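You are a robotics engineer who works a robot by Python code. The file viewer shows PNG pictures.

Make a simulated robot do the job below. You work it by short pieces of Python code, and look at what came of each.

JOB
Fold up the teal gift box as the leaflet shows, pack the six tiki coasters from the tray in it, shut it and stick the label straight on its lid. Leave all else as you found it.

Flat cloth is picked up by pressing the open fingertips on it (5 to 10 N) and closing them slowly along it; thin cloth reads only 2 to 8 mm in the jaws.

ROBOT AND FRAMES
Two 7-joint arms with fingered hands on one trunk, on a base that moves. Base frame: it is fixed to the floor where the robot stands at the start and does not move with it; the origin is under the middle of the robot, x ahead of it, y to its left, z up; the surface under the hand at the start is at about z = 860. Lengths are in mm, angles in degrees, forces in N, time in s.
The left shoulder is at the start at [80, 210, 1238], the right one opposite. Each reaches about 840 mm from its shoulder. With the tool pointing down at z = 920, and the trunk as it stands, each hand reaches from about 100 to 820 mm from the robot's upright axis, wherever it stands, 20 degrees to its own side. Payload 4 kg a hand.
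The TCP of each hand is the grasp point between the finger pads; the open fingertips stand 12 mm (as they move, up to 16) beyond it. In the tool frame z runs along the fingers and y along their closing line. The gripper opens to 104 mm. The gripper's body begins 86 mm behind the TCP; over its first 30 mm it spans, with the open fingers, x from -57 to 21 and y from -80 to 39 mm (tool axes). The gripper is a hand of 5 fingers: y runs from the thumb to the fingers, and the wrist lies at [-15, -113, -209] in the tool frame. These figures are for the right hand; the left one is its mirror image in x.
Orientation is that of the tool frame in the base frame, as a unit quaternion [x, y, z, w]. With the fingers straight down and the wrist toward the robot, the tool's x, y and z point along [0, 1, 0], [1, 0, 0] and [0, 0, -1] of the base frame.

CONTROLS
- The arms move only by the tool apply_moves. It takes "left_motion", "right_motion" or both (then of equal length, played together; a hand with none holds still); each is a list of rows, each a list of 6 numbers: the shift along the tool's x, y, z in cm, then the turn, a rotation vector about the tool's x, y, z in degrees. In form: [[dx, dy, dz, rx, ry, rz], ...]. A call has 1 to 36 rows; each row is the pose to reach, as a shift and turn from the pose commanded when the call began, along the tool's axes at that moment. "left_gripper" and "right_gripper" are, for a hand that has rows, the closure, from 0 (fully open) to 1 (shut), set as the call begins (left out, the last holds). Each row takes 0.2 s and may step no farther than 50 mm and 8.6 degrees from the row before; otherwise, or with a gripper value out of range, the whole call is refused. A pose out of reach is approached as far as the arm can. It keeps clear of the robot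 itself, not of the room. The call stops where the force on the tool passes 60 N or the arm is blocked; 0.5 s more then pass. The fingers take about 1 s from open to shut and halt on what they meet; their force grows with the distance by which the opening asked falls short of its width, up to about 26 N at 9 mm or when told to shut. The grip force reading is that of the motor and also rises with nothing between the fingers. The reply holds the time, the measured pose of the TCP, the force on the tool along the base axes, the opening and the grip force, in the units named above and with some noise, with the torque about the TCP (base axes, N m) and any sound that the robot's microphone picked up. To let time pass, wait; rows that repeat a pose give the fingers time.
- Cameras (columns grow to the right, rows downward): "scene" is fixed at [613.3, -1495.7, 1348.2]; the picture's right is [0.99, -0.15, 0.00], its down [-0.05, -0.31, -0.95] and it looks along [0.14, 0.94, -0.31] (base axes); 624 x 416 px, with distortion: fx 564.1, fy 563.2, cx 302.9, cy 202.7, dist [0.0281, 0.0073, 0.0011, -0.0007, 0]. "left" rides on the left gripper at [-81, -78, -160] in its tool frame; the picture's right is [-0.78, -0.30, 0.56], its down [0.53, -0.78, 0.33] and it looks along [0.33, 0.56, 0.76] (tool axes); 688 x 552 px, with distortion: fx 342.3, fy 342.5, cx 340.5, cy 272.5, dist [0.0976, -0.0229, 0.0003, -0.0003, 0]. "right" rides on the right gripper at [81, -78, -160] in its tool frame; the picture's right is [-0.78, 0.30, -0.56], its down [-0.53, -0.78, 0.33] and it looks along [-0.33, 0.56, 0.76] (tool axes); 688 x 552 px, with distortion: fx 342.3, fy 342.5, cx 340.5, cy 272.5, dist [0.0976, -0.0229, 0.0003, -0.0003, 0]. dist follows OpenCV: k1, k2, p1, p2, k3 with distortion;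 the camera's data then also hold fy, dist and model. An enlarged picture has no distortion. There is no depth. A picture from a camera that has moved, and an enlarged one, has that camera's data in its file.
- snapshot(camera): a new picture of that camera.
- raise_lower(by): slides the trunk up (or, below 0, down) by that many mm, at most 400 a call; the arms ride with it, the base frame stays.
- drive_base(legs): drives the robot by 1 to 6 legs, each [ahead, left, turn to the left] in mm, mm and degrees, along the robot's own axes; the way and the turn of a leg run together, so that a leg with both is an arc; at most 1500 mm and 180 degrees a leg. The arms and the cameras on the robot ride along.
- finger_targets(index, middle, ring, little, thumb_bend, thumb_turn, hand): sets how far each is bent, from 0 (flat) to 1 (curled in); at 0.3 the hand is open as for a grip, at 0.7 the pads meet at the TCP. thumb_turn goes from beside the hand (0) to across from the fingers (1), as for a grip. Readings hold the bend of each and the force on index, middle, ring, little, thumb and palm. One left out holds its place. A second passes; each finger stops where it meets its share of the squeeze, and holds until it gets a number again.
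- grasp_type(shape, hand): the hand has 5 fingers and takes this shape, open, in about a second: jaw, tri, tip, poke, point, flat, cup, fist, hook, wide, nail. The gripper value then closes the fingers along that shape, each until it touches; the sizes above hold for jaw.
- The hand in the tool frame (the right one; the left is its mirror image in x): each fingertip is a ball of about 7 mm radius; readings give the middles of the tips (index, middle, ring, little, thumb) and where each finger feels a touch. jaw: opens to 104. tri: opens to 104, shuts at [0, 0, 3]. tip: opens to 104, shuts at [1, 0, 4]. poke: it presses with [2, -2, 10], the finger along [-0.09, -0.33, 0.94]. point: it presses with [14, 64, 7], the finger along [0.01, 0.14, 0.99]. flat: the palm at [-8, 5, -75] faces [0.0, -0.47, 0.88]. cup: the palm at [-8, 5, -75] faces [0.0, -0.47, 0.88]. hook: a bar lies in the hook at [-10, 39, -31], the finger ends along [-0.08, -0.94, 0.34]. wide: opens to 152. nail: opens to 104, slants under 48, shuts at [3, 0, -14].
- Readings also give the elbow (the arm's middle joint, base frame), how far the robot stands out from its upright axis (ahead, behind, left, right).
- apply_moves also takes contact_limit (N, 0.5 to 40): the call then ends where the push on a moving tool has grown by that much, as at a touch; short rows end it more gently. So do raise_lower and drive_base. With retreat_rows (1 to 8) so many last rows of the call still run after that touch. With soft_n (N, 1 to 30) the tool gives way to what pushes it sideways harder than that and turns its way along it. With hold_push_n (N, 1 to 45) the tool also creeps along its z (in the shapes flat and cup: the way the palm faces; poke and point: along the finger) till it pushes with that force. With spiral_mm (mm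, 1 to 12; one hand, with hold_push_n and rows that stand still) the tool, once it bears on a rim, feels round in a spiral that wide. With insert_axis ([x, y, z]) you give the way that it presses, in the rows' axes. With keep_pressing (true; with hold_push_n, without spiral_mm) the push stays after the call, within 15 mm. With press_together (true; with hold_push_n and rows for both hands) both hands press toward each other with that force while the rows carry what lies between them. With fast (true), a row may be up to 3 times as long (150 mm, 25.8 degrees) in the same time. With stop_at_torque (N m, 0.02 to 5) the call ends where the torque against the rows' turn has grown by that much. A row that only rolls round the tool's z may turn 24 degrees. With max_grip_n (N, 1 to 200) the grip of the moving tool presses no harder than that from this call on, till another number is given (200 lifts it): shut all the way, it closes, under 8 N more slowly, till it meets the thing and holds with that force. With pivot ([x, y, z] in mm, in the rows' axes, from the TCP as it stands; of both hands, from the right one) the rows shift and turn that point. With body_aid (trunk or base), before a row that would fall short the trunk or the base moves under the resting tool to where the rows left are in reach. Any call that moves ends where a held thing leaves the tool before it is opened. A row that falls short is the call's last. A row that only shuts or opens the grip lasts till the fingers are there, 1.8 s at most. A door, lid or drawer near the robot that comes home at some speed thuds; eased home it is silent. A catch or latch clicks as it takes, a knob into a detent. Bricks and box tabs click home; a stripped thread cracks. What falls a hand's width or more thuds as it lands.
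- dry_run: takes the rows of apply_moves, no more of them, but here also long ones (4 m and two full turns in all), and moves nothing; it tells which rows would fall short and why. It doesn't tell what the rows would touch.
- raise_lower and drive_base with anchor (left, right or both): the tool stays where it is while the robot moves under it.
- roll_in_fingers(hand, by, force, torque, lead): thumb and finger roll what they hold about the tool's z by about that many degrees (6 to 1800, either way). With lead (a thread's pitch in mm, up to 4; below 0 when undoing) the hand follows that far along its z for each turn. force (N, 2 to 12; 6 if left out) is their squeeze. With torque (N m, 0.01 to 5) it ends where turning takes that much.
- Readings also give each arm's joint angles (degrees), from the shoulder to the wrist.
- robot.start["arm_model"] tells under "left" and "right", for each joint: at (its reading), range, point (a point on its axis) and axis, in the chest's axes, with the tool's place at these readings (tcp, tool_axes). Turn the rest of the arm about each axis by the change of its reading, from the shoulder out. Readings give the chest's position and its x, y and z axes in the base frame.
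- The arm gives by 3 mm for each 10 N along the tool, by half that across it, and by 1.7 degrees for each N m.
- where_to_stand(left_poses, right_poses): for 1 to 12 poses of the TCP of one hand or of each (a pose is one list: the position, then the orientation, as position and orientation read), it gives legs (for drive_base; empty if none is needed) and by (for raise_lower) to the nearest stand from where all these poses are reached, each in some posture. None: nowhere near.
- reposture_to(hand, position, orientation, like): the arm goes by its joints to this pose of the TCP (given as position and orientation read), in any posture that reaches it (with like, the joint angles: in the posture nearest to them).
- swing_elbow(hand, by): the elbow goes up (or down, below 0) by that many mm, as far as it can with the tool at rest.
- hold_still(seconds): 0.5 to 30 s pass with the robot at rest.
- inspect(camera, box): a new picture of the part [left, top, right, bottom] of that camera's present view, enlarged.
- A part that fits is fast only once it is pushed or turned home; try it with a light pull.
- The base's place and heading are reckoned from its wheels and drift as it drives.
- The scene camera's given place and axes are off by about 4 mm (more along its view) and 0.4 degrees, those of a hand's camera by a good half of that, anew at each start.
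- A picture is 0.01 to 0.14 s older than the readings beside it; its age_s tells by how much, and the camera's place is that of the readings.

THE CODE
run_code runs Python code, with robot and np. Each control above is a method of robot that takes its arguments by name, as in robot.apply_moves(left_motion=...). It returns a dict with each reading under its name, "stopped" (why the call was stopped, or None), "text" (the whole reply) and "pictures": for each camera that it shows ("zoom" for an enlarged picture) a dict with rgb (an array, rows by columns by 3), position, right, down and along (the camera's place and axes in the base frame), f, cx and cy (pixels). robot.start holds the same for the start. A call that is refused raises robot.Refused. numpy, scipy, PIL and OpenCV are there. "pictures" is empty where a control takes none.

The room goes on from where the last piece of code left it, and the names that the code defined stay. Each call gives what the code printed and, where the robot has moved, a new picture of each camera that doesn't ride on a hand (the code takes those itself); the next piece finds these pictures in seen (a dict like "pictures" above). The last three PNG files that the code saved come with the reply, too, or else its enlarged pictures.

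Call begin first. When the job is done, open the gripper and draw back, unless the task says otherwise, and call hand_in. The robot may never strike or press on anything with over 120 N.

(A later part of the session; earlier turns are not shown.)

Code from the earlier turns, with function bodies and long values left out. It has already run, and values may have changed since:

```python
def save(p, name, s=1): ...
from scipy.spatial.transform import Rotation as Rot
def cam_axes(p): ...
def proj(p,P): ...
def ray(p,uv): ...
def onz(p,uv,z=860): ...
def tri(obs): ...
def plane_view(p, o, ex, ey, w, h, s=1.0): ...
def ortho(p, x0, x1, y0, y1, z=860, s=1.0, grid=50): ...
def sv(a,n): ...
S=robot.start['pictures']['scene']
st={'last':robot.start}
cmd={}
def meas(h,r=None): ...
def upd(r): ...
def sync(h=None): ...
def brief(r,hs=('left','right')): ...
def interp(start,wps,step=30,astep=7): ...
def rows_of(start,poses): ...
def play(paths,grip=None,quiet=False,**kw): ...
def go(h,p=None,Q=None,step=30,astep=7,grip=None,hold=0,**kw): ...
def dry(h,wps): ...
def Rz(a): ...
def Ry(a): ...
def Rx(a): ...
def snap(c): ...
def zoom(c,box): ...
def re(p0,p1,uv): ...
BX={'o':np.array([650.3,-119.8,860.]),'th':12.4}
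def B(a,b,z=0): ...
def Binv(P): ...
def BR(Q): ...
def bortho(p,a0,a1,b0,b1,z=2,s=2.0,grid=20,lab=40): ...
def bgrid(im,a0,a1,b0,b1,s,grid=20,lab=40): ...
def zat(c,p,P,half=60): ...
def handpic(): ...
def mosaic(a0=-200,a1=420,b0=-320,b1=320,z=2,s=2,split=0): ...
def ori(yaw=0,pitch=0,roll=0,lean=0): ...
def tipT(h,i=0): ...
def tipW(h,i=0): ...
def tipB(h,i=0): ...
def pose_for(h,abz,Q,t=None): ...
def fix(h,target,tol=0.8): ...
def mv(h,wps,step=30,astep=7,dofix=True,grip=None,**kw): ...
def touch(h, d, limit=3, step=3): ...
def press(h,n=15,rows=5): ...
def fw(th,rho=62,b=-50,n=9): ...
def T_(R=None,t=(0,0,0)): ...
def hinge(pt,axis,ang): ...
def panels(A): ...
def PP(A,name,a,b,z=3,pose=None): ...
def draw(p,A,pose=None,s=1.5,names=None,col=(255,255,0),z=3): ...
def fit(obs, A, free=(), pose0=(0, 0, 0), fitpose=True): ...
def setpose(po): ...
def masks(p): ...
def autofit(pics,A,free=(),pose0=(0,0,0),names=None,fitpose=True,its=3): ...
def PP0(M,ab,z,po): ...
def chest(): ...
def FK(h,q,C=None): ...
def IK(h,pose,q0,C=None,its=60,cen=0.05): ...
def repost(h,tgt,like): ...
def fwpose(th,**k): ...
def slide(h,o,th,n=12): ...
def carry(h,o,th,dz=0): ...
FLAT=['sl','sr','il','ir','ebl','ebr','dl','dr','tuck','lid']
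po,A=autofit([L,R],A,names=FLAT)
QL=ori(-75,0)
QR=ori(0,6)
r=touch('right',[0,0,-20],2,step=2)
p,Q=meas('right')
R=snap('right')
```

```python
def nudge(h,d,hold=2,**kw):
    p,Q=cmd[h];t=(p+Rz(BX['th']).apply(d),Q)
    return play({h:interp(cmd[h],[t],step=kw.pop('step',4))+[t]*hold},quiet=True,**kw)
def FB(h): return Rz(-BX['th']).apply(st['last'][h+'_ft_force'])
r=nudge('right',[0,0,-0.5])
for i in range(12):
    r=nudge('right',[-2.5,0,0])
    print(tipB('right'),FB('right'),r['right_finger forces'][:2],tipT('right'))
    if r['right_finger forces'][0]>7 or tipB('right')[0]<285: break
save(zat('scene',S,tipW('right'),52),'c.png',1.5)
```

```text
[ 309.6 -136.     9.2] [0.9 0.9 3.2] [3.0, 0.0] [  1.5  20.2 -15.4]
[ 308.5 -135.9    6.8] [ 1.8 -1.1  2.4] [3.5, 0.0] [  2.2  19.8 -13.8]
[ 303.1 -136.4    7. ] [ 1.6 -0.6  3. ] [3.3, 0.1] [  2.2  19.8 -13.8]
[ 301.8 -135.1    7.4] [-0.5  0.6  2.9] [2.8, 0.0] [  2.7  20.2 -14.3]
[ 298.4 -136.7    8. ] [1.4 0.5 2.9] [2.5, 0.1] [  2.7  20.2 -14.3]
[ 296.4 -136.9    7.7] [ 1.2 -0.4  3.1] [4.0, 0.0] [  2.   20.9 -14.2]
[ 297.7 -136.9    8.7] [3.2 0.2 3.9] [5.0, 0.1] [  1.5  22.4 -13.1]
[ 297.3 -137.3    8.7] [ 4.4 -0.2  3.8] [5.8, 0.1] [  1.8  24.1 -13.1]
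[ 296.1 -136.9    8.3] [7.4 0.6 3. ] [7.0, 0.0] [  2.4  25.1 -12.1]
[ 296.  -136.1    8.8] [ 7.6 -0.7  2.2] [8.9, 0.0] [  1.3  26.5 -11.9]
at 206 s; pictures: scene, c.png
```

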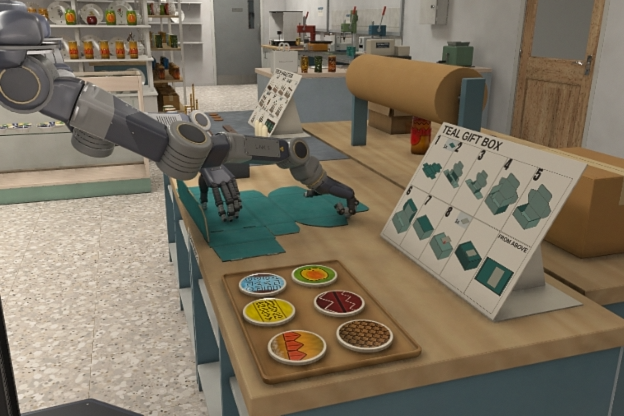

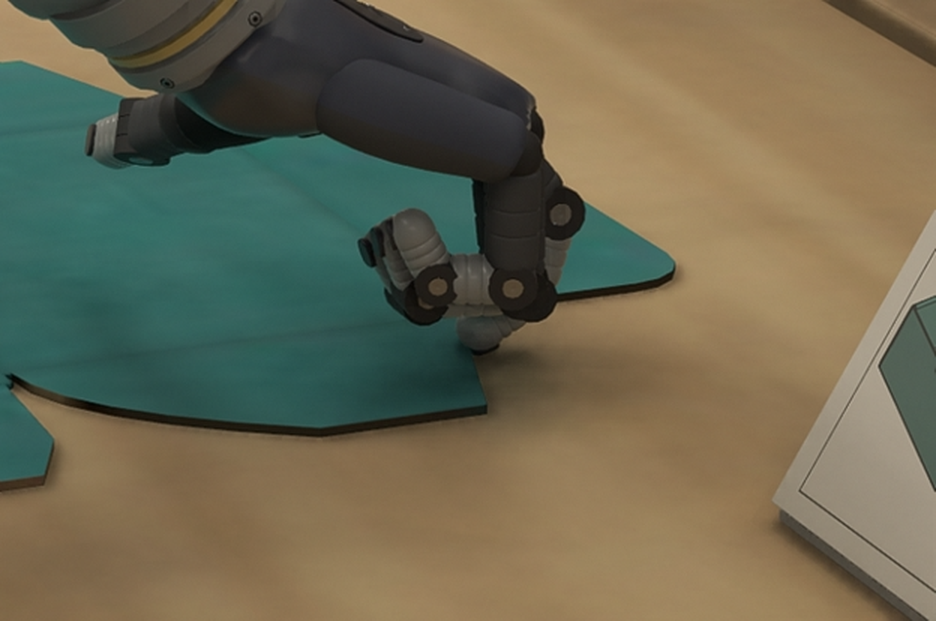

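```python
ims=[]
for i in range(4):
    r=nudge('right',[0,0,3.5],step=1.2)
    print(tipB('right'),FB('right'),r['right_finger forces'][:2],tipT('right'))
    ims.append(zoom('scene',[285,180,389,249])['rgb'])
sv(np.vstack([np.hstack(ims[:2]),np.hstack(ims[2:])]),'a.png')
```

```text
[ 295.4 -136.8    8.7] [6.3 0.1 1.4] [6.7, 0.0] [  1.3  26.5 -11.9]
[ 294.8 -137.2    9.8] [ 5.2 -0.9  0.3] [6.2, 0.1] [  1.6  26.6 -11. ]
[ 294.5 -137.8   16.3] [ 6.5  0.4 -0.8] [6.3, 0.0] [  1.6  26.6 -11. ]
[ 293.6 -138.7   18. ] [ 5.8 -0.2  0.1] [5.2, 0.0] [  1.6  25.4 -11.6]
at 214 s; pictures: scene, a.png
```

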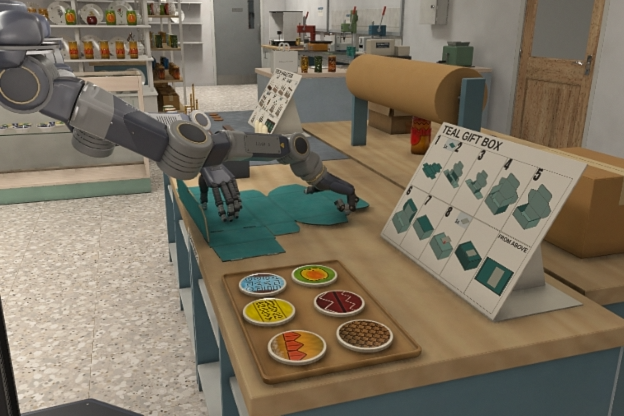

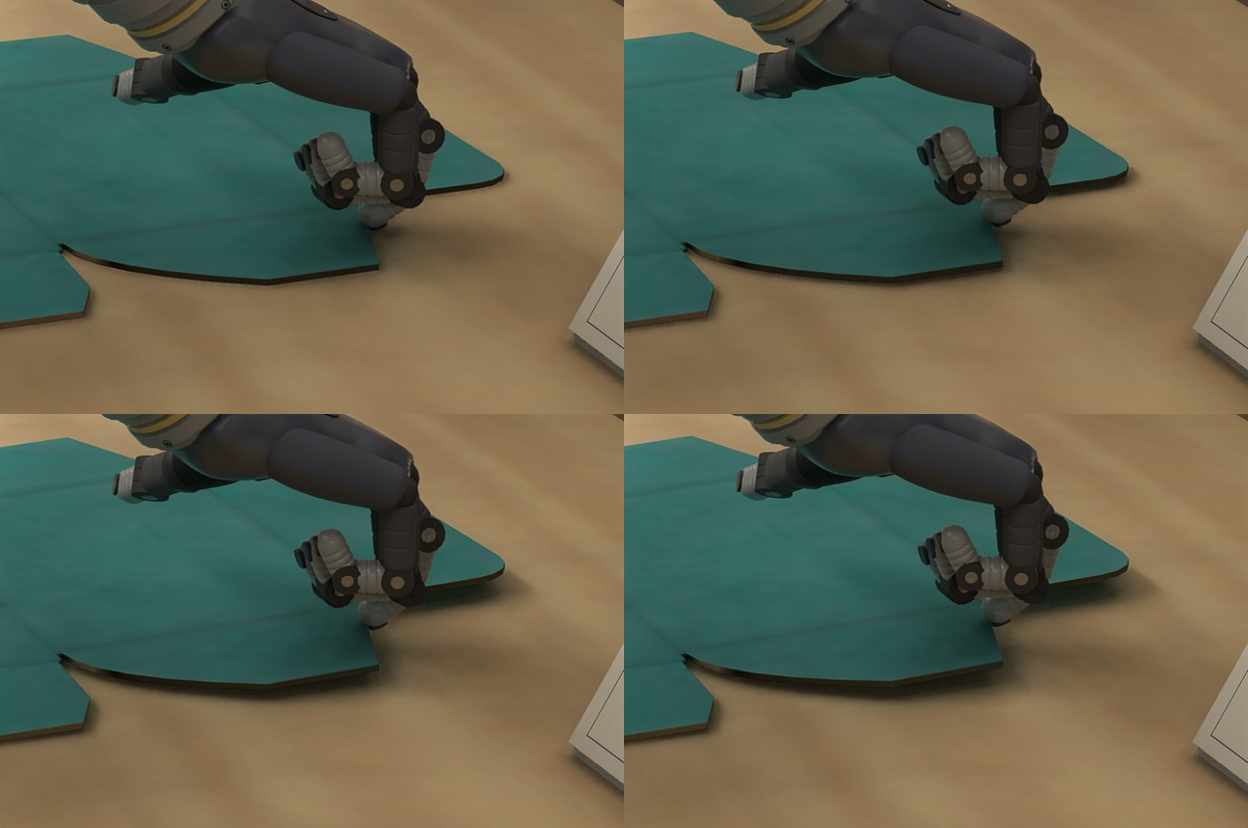

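```python
r=nudge('right',[0,0,-9],step=2);r=nudge('right',[20,0,2],step=4)
sync('right')
mv('right',[pose_for('right',(300,-150,120),QR),pose_for('right',(0,-230,230),ori(10,0))],dofix=False)
sync('left')
mv('left',[(cmd['left'][0]+[0,0,120],cmd['left'][1]),(B(-70,170,220),ori(-10,0))],dofix=False)
L=snap('left');R=snap('right')
po,A=autofit([L,R],A,names=FLAT);setpose(po)
sv(mosaic(-160,120,-330,330,z=0),'a.png');sv(draw(L,A),'b.png')
```

```text
right tip [  -0.5 -232.4  228.7] F [-0.2  0.8 -0.4] J [ 59.8  67.3 -62.5 117.5  57.7 -92.9  31.2] elbow [-281.8 -472.4  254.5]
left tip [-10.  150.2 209.2] F [ 0.1 -0.2  0.5] J [-61.7  83.5  72.5 128.2 -61.2 -95.2 -69.1] elbow [-271.6  -73.   337.5]
pose [ 3.4 -1.1 -0.3] {} n [142, 107] med 1.27
BX {'o': array([614.4, -88.9, 860. ]), 'th': np.float64(13.01250393340308)}
at 228 s; pictures: scene, a.png, b.png
```

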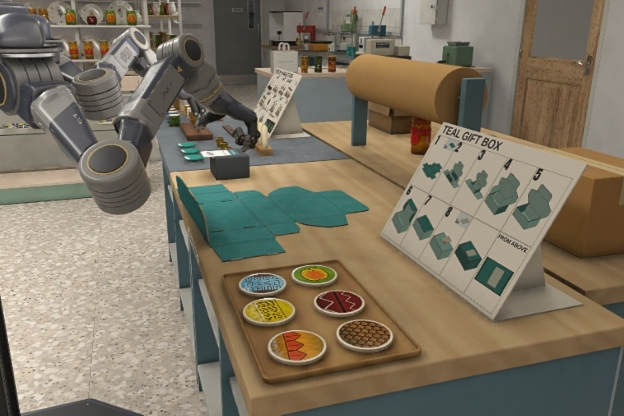

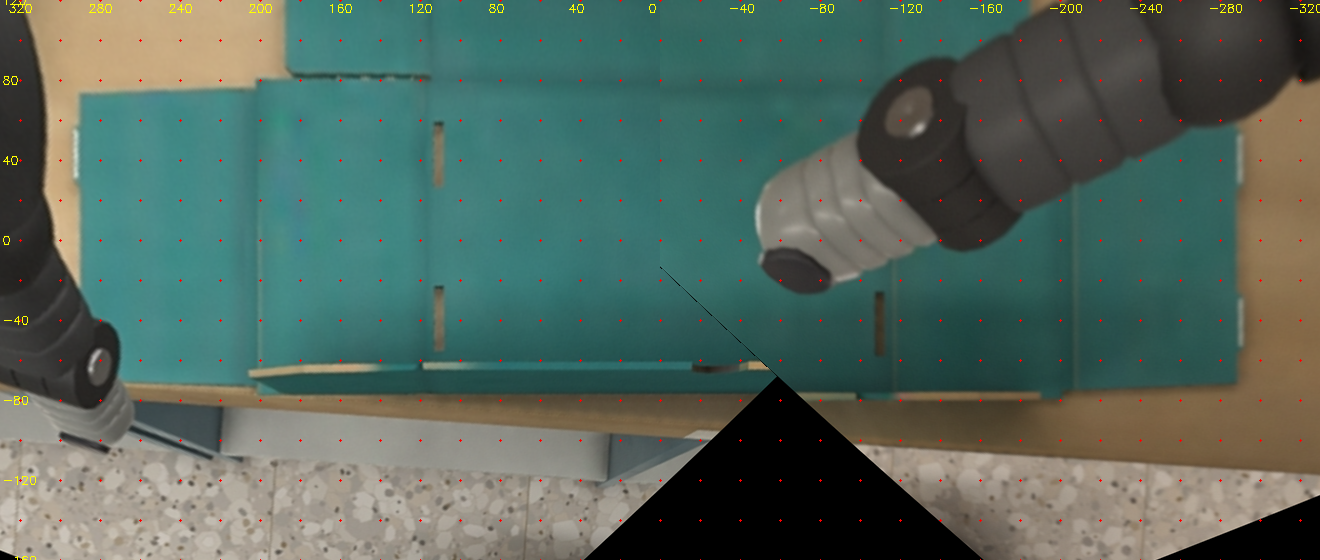

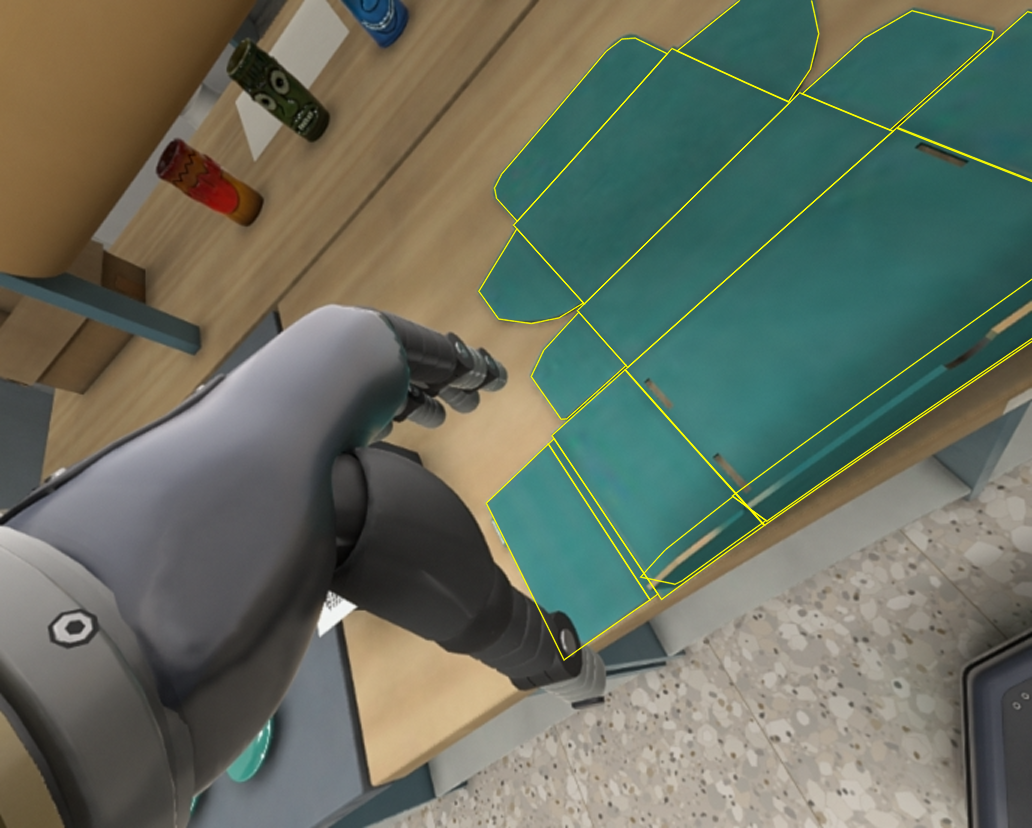

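```python
EDGE={'p':B(-92,0,0),'th':8.7}
def TE(d,s): return EDGE['p']+Rz(EDGE['th']).apply([d,s,0])
def TEinv(P): return Rz(-EDGE['th']).apply(np.array(P,float)-EDGE['p'])
print(TEinv(BX['o']))
QL=ori(0,0)
print(dry('left',[(B(-79,35,130),QL),(B(-79,35,50),QL),(B(-140,35,50),ori(-7,0)),(B(-155,35,32),ori(-7,20))]))
mv('left',[(B(-79,35,130),QL)],grip=0.55)
mv('left',[(B(-79,35,50),QL)],step=15)
r=go('left',grip=1.0,hold=6,max_grip_n=14)
print(r['left_fingertips'])
carry('left',TE(31,0),7.0)
L=snap('left');R=snap('right')
po,A=autofit([L,R],A,names=FLAT);setpose(po);print(TEinv(BX['o']))
sv(draw(L,A),'a.png');sv(draw(R,A),'b.png')
```

```text
[91.7  6.9  0. ]
left hand would fall short: row 3, 4 (row 3: the arm would meet the robot's body; short by 40.0 mm and 5.0 degrees; another posture of the arm reaches the last pose; with body_aid the robot looks for a place from which the rows are in reach)
left fingertips at the last pose, as now bent (base frame): [[513.0, -90.0, 899.0], [511.0, -73.0, 899.0], [509.0, -56.0, 903.0], [498.0, -43.0, 920.0], [401.0, -95.0, 862.0]]
left tip [-46.   29.3 125.8] F [-0.4  0.3  0. ] J [-97.   69.5  88.1 122.3 -58.6 -67.9 -24.2] elbow [-456.7  -79.2  270.6]
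left tip [-50.3  28.5  46.6] F [-0.1  0.2 -0.2] J [-101.9   61.1  102.9  117.8  -46.   -57.8  -21.6] elbow [-475.4  -57.5  237.4]
L p [528.2 -72.8 910.6] cmd-p [-0.4 -0.3 -0.1] dR 0.2 F [ 0.5 -0.1 -0.9] w 1.6 ff [ 6.   2.6  3.1  0.  11.8  0. ]
  >> left joints allow a turn about the tool's z of: [80.0, -180.0]
[[-5.2, 6.1, 2.9], [10.2, 4.3, 3.2], [28.4, 3.5, 1.7], [41.8, 3.0, -12.4], [0.1, -8.4, 1.4]]
L p [471.  -79.6 911.8] cmd-p [ 0.4 -0.3 -1.2] dR 0.3 F [ 1.   0.3 -0.8] w 2.0 ff [ 8.1  2.   0.9  0.1 11.1  0.1]
  >> left joints allow a turn about the tool's z of: [80.0, -200.0]
pose [ 6.1 16.2  2.3] {} n [34, 49] med 3.47
BX {'o': array([559.4, -88.1, 860. ]), 'th': np.float64(9.340653292556311)}
[37.5 16.   0. ]
at 242 s; pictures: scene, a.png, b.png
```

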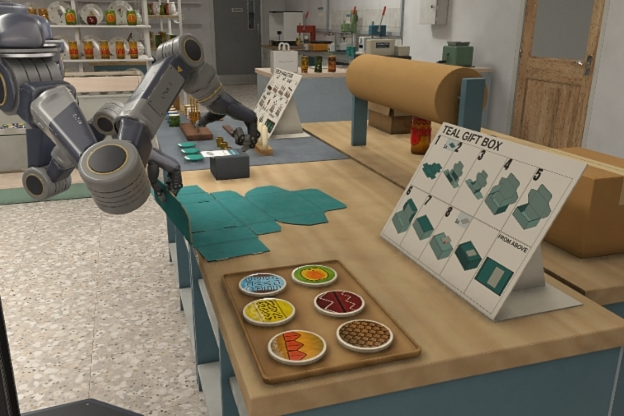

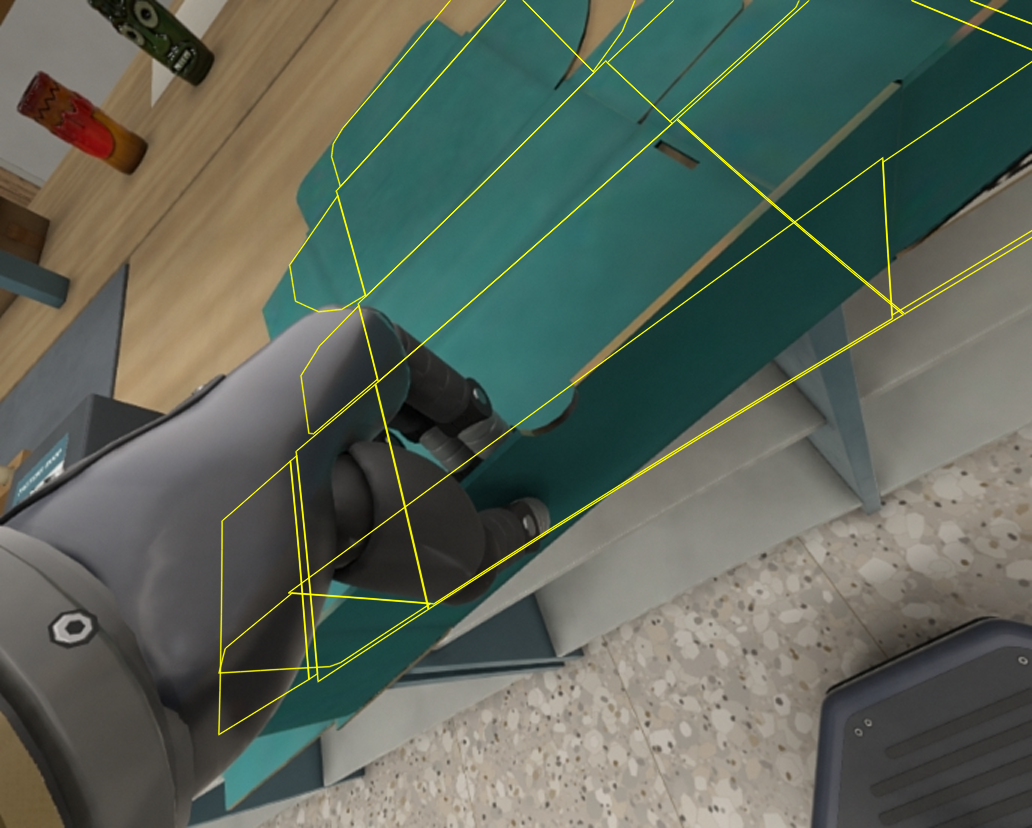

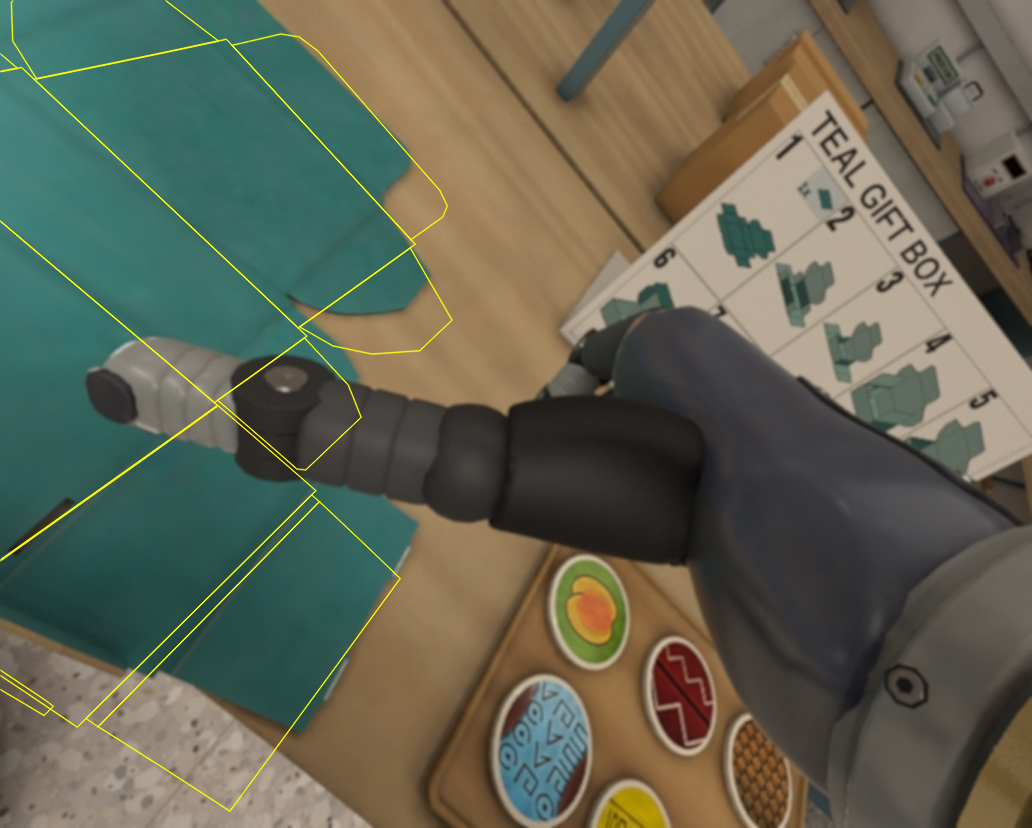

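```python
po,A=autofit([L,R],A,names=FLAT,pose0=(6,0,7),its=4);setpose(po);print(TEinv(BX['o']))
sv(draw(L,A),'a.png');sv(draw(R,A),'b.png')
print(Binv(meas('left')[0]),TEinv(meas('left')[0]))
```

```text
pose [-0.6  1.   8.4] {} n [69, 88] med 2.05
BX {'o': array([558.7, -87.2, 860. ]), 'th': np.float64(17.727356507096722)}
[36.9 16.9  0. ]
[-81.2  34.   51.8] [-48.6  37.8  51.8]
at 242 s; pictures: a.png, b.png
```

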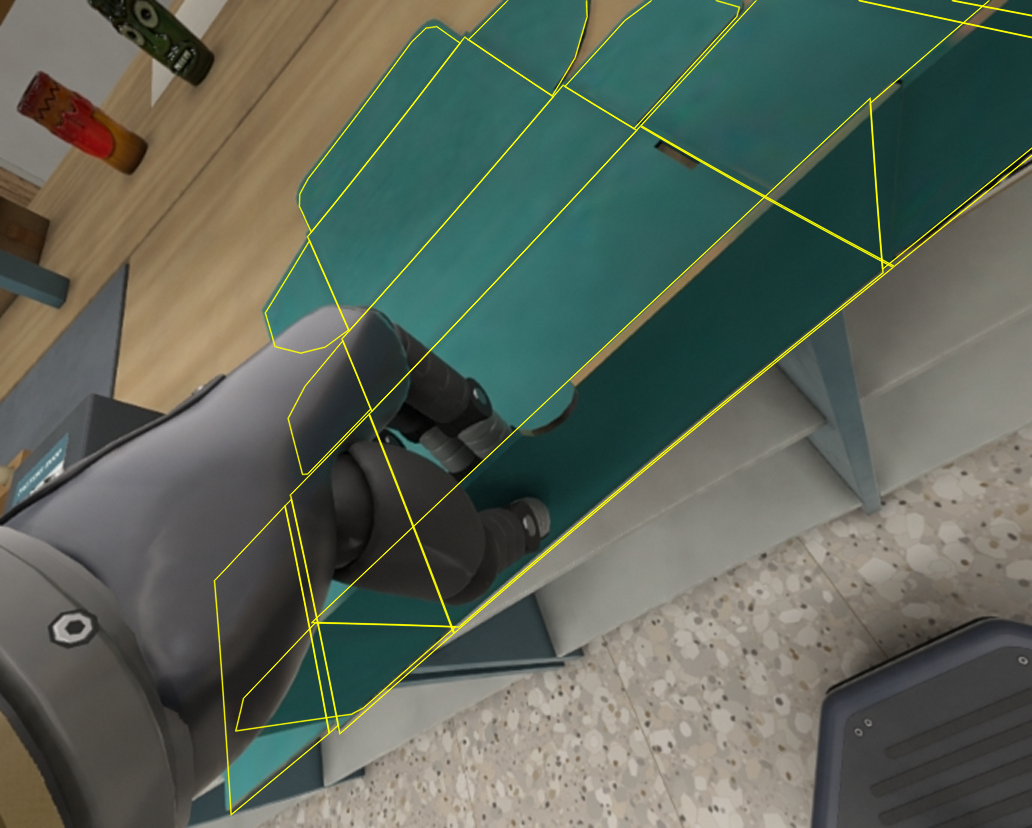

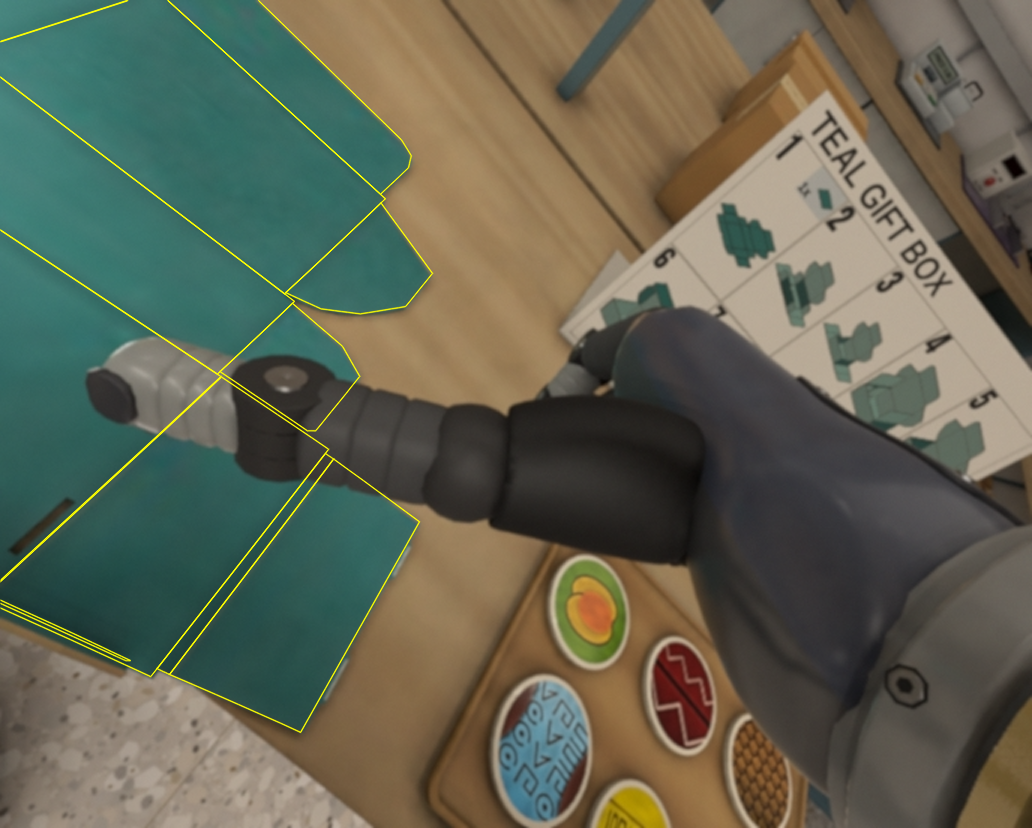

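```python
r=upd(robot.drive_base(legs=[[-40,0,0]],anchor='left'));sync();print(r['stopped'],r['robot x, y, heading'],r['left_joint angles'])
tR=tipT('right');QR=ori(0,6)
mv('right',[pose_for('right',(92,-240,100),QR),pose_for('right',(92,-240,22),QR)])
r=touch('right',[0,0,-20],2,step=2)
piv=Binv(meas('left')[0]);piv[2]=0
t0=np.array([77.5,-240,tipB('right')[2]+0.3])
wps=[pose_for('right',t0,QR)]+[pose_for('right',piv+Rz(-k).apply(t0-piv),ori(-k,6)) for k in (2,4,6,7.5,9)]
mv('right',wps,step=4,dofix=False)
print(st['last']['right_finger forces'])
r=nudge('right',[15,0,3]);r=nudge('right',[0,0,200],step=25)
o=B(*piv)+Rz(BX['th']-9).apply(-piv);BX['o']=o;BX['th']-=9
L=snap('left');R=snap('right')
po,A=autofit([L,R],A,names=FLAT);setpose(po);print(TEinv(BX['o']))
sv(draw(L,A),'a.png');sv(draw(R,A),'b.png')
```

```text
None [109.3, -218.0, 12.8] [-75.3, 3.8, 42.5, 121.9, -18.4, -90.5, 20.2]
right tip [  93.4 -239.7   21.1] F [-0.6 -0.3 -0.2] J [ 56.6  44.3 -84.3  92.1  23.2 -57.3  30.8] elbow [-321.1 -397.5  155.8]
R p [ 703.7 -293.2  851.8] cmd-p [0. 0. 0.] dR 0.0 F [ 0.  -0.4  0.6] w 106.8 ff [0.7 0.  0.  0.  0.  0. ]
STOPPED: stopped in row 8 (right hand): the force on the tool changed by as much as was asked; the commanded pose now lies on the row's line, as far along as the tool got
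  >> right joints allow a turn about the tool's z of: [170.0, -170.0] | stopped in row 8 (right hand): the force on the tool changed by as much as was asked; the commanded pose now lies on the row's line, as far along as the tool got
right touch tip [  93.7 -237.3    8.6]
right tip [  33.6 -263.2    8.4] F [ 1.  -0.3  0.5] J [ 74.   34.  -93.7 103.4  11.  -62.3  34.8] elbow [-392.7 -375.7  128.1]
[0.9, 0.0, 0.0, 0.1, 0.1, 0.1]
pose [-4.2  2.3  2.5] {} n [48, 76] med 0.9
BX {'o': array([552. , -99.1, 860. ]), 'th': np.float64(11.238709337766137)}
[28.5  6.2  0. ]
at 258 s; pictures: scene, a.png, b.png
```

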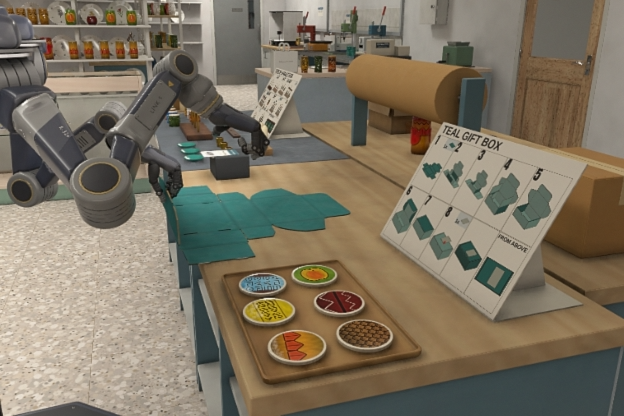

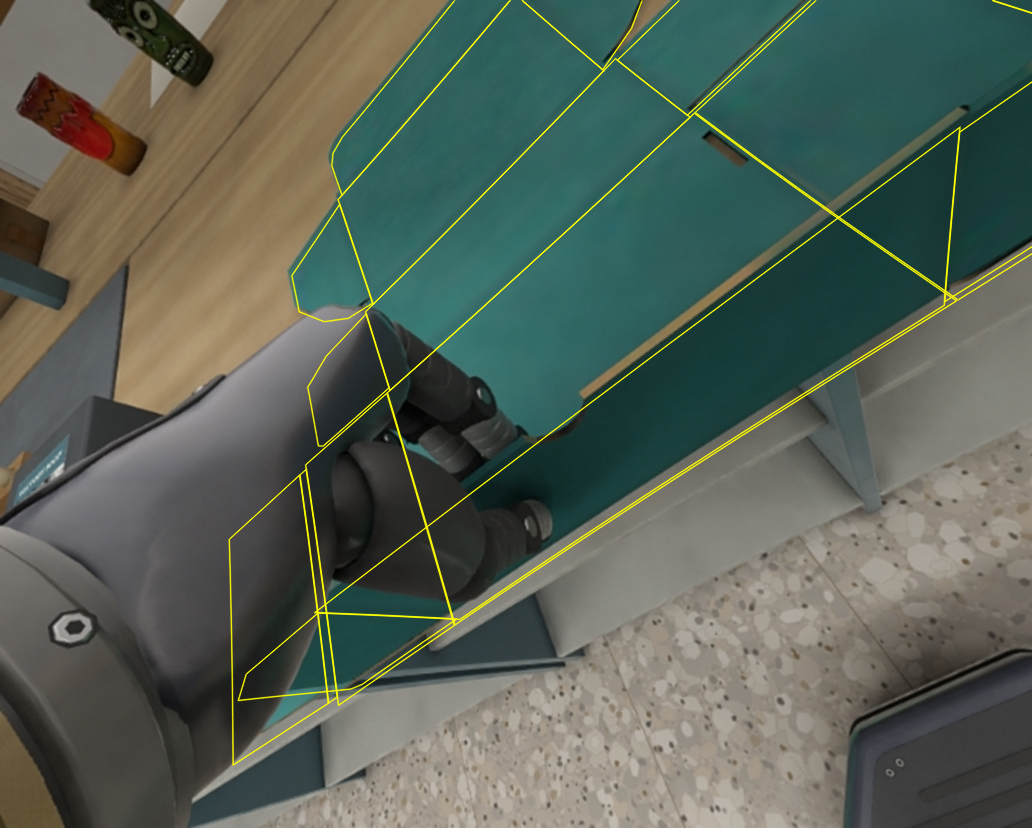

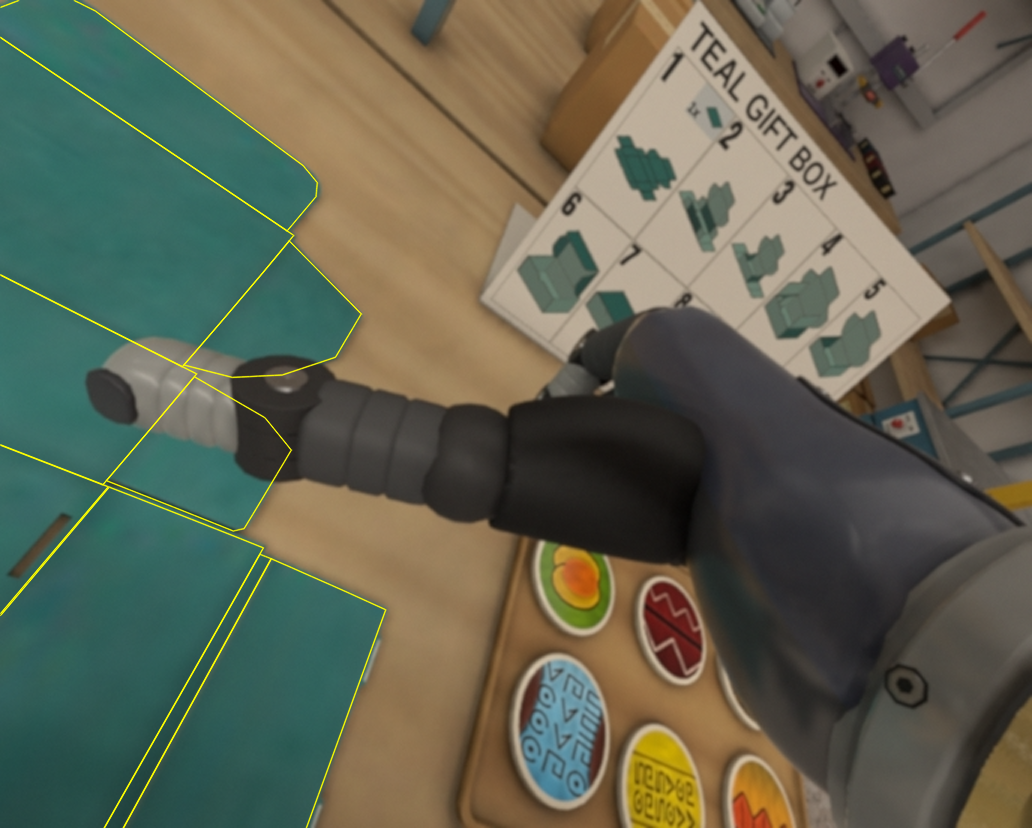

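```python
sync('left');L0=cmd['left']
def tilt(k):
    ax=Rz(EDGE['th']).apply([0,-1,0]);Q=Rot.from_rotvec(np.radians(k)*ax)
    return (EDGE['p']+Q.apply(L0[0]-EDGE['p']),Q*L0[1])
print(dry('left',[tilt(k) for k in (6,12,18,22)]))
QR=ori(0,6)
print(dry('right',[pose_for('right',(312,-135,120),QR),pose_for('right',(312,-135,10),QR)]))
for k in (6,12,18):
    r=play({'left':interp(cmd['left'],[tilt(k-3),tilt(k)],step=3,astep=1.5)},quiet=True);print(k,FB('left'),r['left_finger forces'])
save(zoom('scene',[140,150,380,290]),'a.png',2)
```

```text
every row is in reach
left fingertips at the last pose, as now bent (base frame): [[463.0, -88.0, 890.0], [460.0, -70.0, 891.0], [456.0, -54.0, 893.0], [449.0, -41.0, 904.0], [450.0, -84.0, 885.0]]
every row is in reach
right fingertips at the last pose, as now bent (base frame): [[885.0, -173.0, 871.0], [860.0, -189.0, 902.0], [860.0, -205.0, 910.0], [860.0, -217.0, 915.0], [802.0, -89.0, 905.0]]
6 [-0.8  0.2  2.5] [5.5, 1.8, 3.4, 0.0, 11.1, 0.0]
12 [-0.6 -0.8  2.7] [5.6, 1.9, 3.1, 0.0, 10.8, 0.0]
18 [-2.2 -0.8  1.8] [5.5, 2.5, 2.3, 0.0, 10.7, 0.0]
at 262 s; pictures: scene, a.png
```

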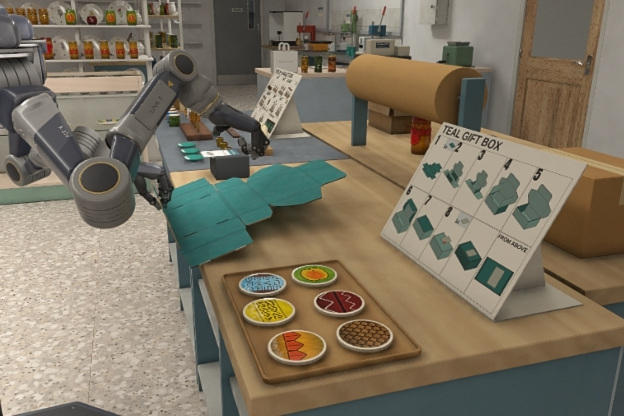

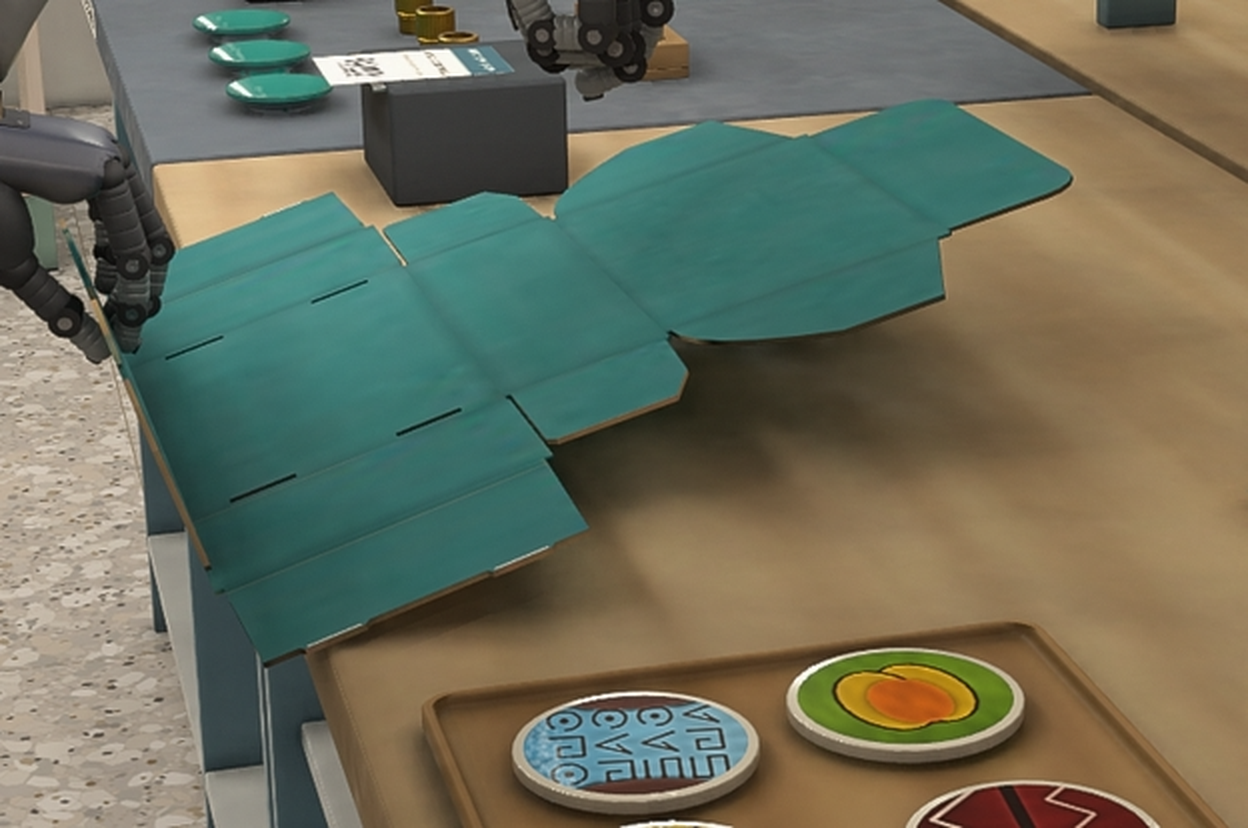

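```python
r=play({'left':interp(cmd['left'],[tilt(15),tilt(12.5)],step=3,astep=1.5)},quiet=True)
r=upd(robot.finger_targets(hand='right',middle=0.0,ring=0.0,little=0.0));r=upd(robot.hold_still(seconds=1.5));print(r['right_fingertips'])
sync('right');tR=tipT('right')
mv('right',[pose_for('right',(200,-230,200),QR)])
Z0=zoom('scene',[140,150,380,290]);sv(draw(Z0,A,s=2),'a.png');R=snap('right');sv(draw(R,A),'b.png')
```

```text
[[2.1, 19.8, -12.7], [-11.6, 67.0, -7.9], [-29.3, 54.1, -12.5], [-46.2, 47.0, -24.7], [99.5, -42.5, -53.6]]
right tip [ 200.5 -229.4  200. ] F [-0.3 -0.9 -0.1] J [ 38.3  66.7 -59.8  84.8  37.7 -78.6  31.8] elbow [-164.1 -415.7  246.5]
at 268 s; pictures: scene, a.png, b.png
```

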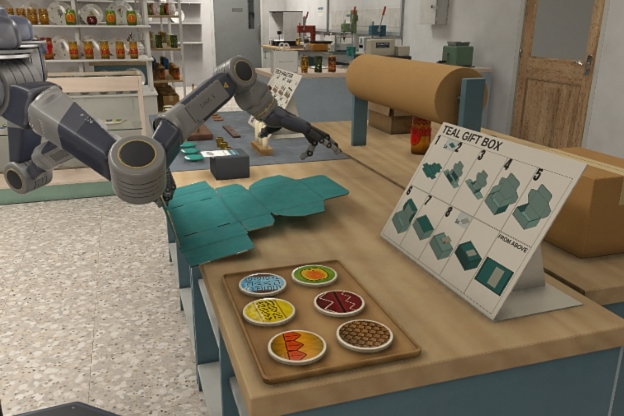

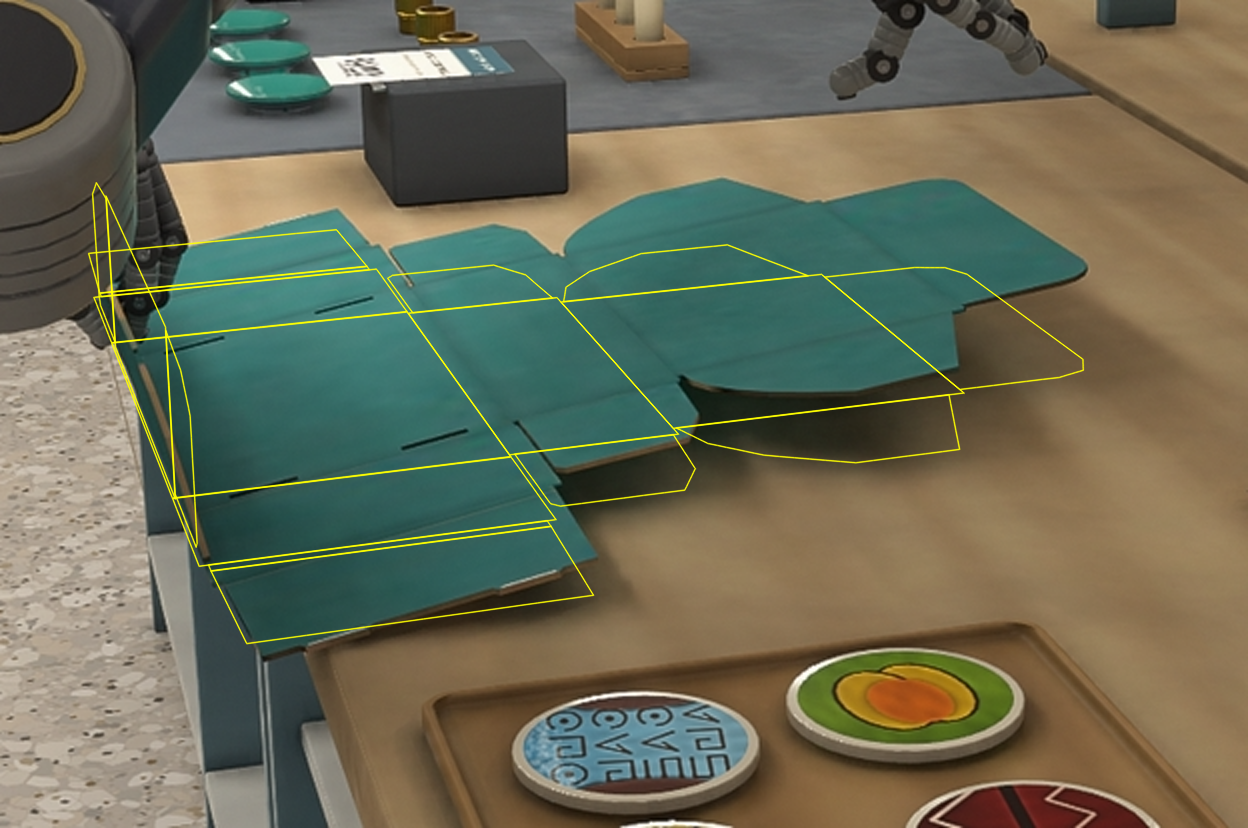

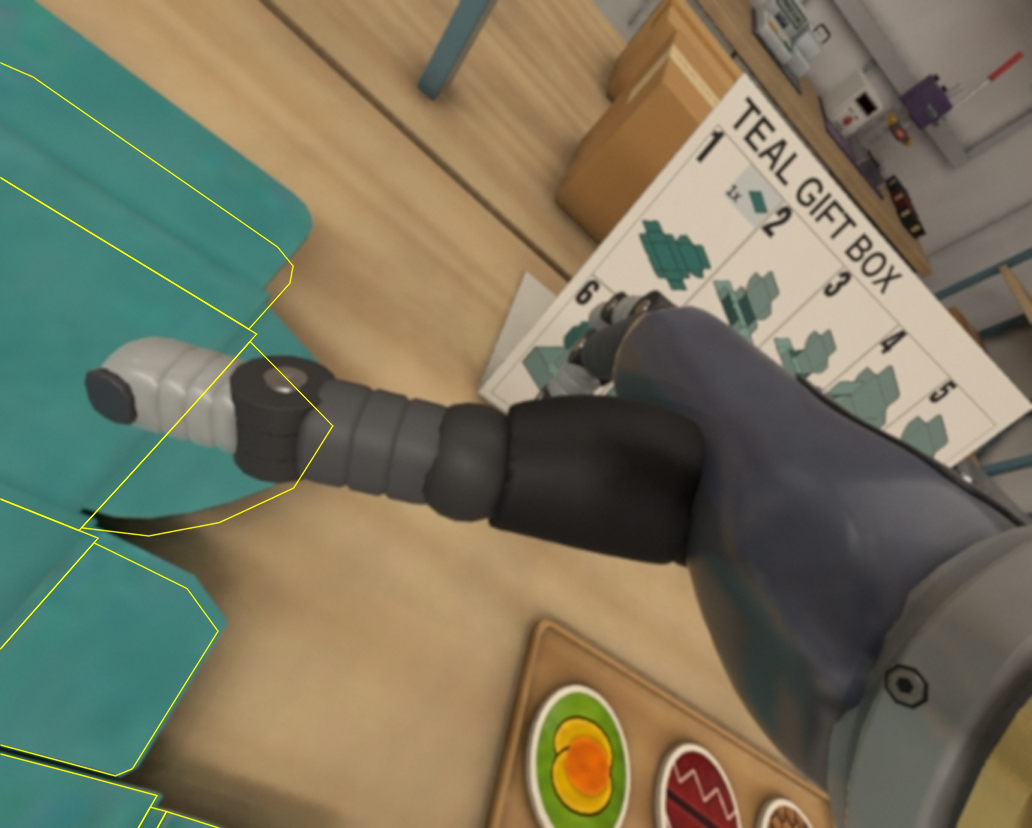

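```python
r=play({'left':interp(cmd['left'],[tilt(9.5)],step=3,astep=1.5)},quiet=True)
print(st['last']['right_fingertips'])
tR=tipT('right')
mv('right',[pose_for('right',(313,-138,90),QR),pose_for('right',(313,-138,16),QR)],step=15)
save(zoom('scene',[260,160,380,240]),'a.png',1.5)
mv('right',[pose_for('right',(277,-138,16),QR)],step=5);print(st['last']['right_finger forces'])
save(zoom('scene',[260,160,380,240]),'b.png',1.5)
r=play({'left':interp(cmd['left'],[tilt(5),tilt(0)],step=3,astep=1.5)},quiet=True);print(FB('left'),r['right_finger forces'])
save(zoom('scene',[140,150,380,290]),'c.png',2)
```

```text
[[2.1, 19.8, -12.7], [-10.8, 106.3, -19.3], [-31.6, 98.6, -25.1], [-53.8, 78.1, -38.7], [99.5, -42.5, -53.6]]
right tip [ 312.6 -136.5   16.7] F [ 0.2 -0.7 -1.2] J [  8.4  62.9 -62.1  34.3  29.2 -43.3  35.2] elbow [-110.2 -289.1  227.7]
right tip [ 277.5 -138.3   16.9] F [ 1.8 -0.9  0.4] J [ 15.5  58.2 -65.8  49.4  23.7 -49.7  41.4] elbow [-131.2 -318.4  211. ]
[1.3, 0.0, 0.0, 0.0, 0.1, 0.1]
[-1.7  1.  -0.1] [1.5, 0.0, 0.0, 0.2, 0.1, 0.0]
at 279 s; pictures: scene, a.png, b.png, c.png
```

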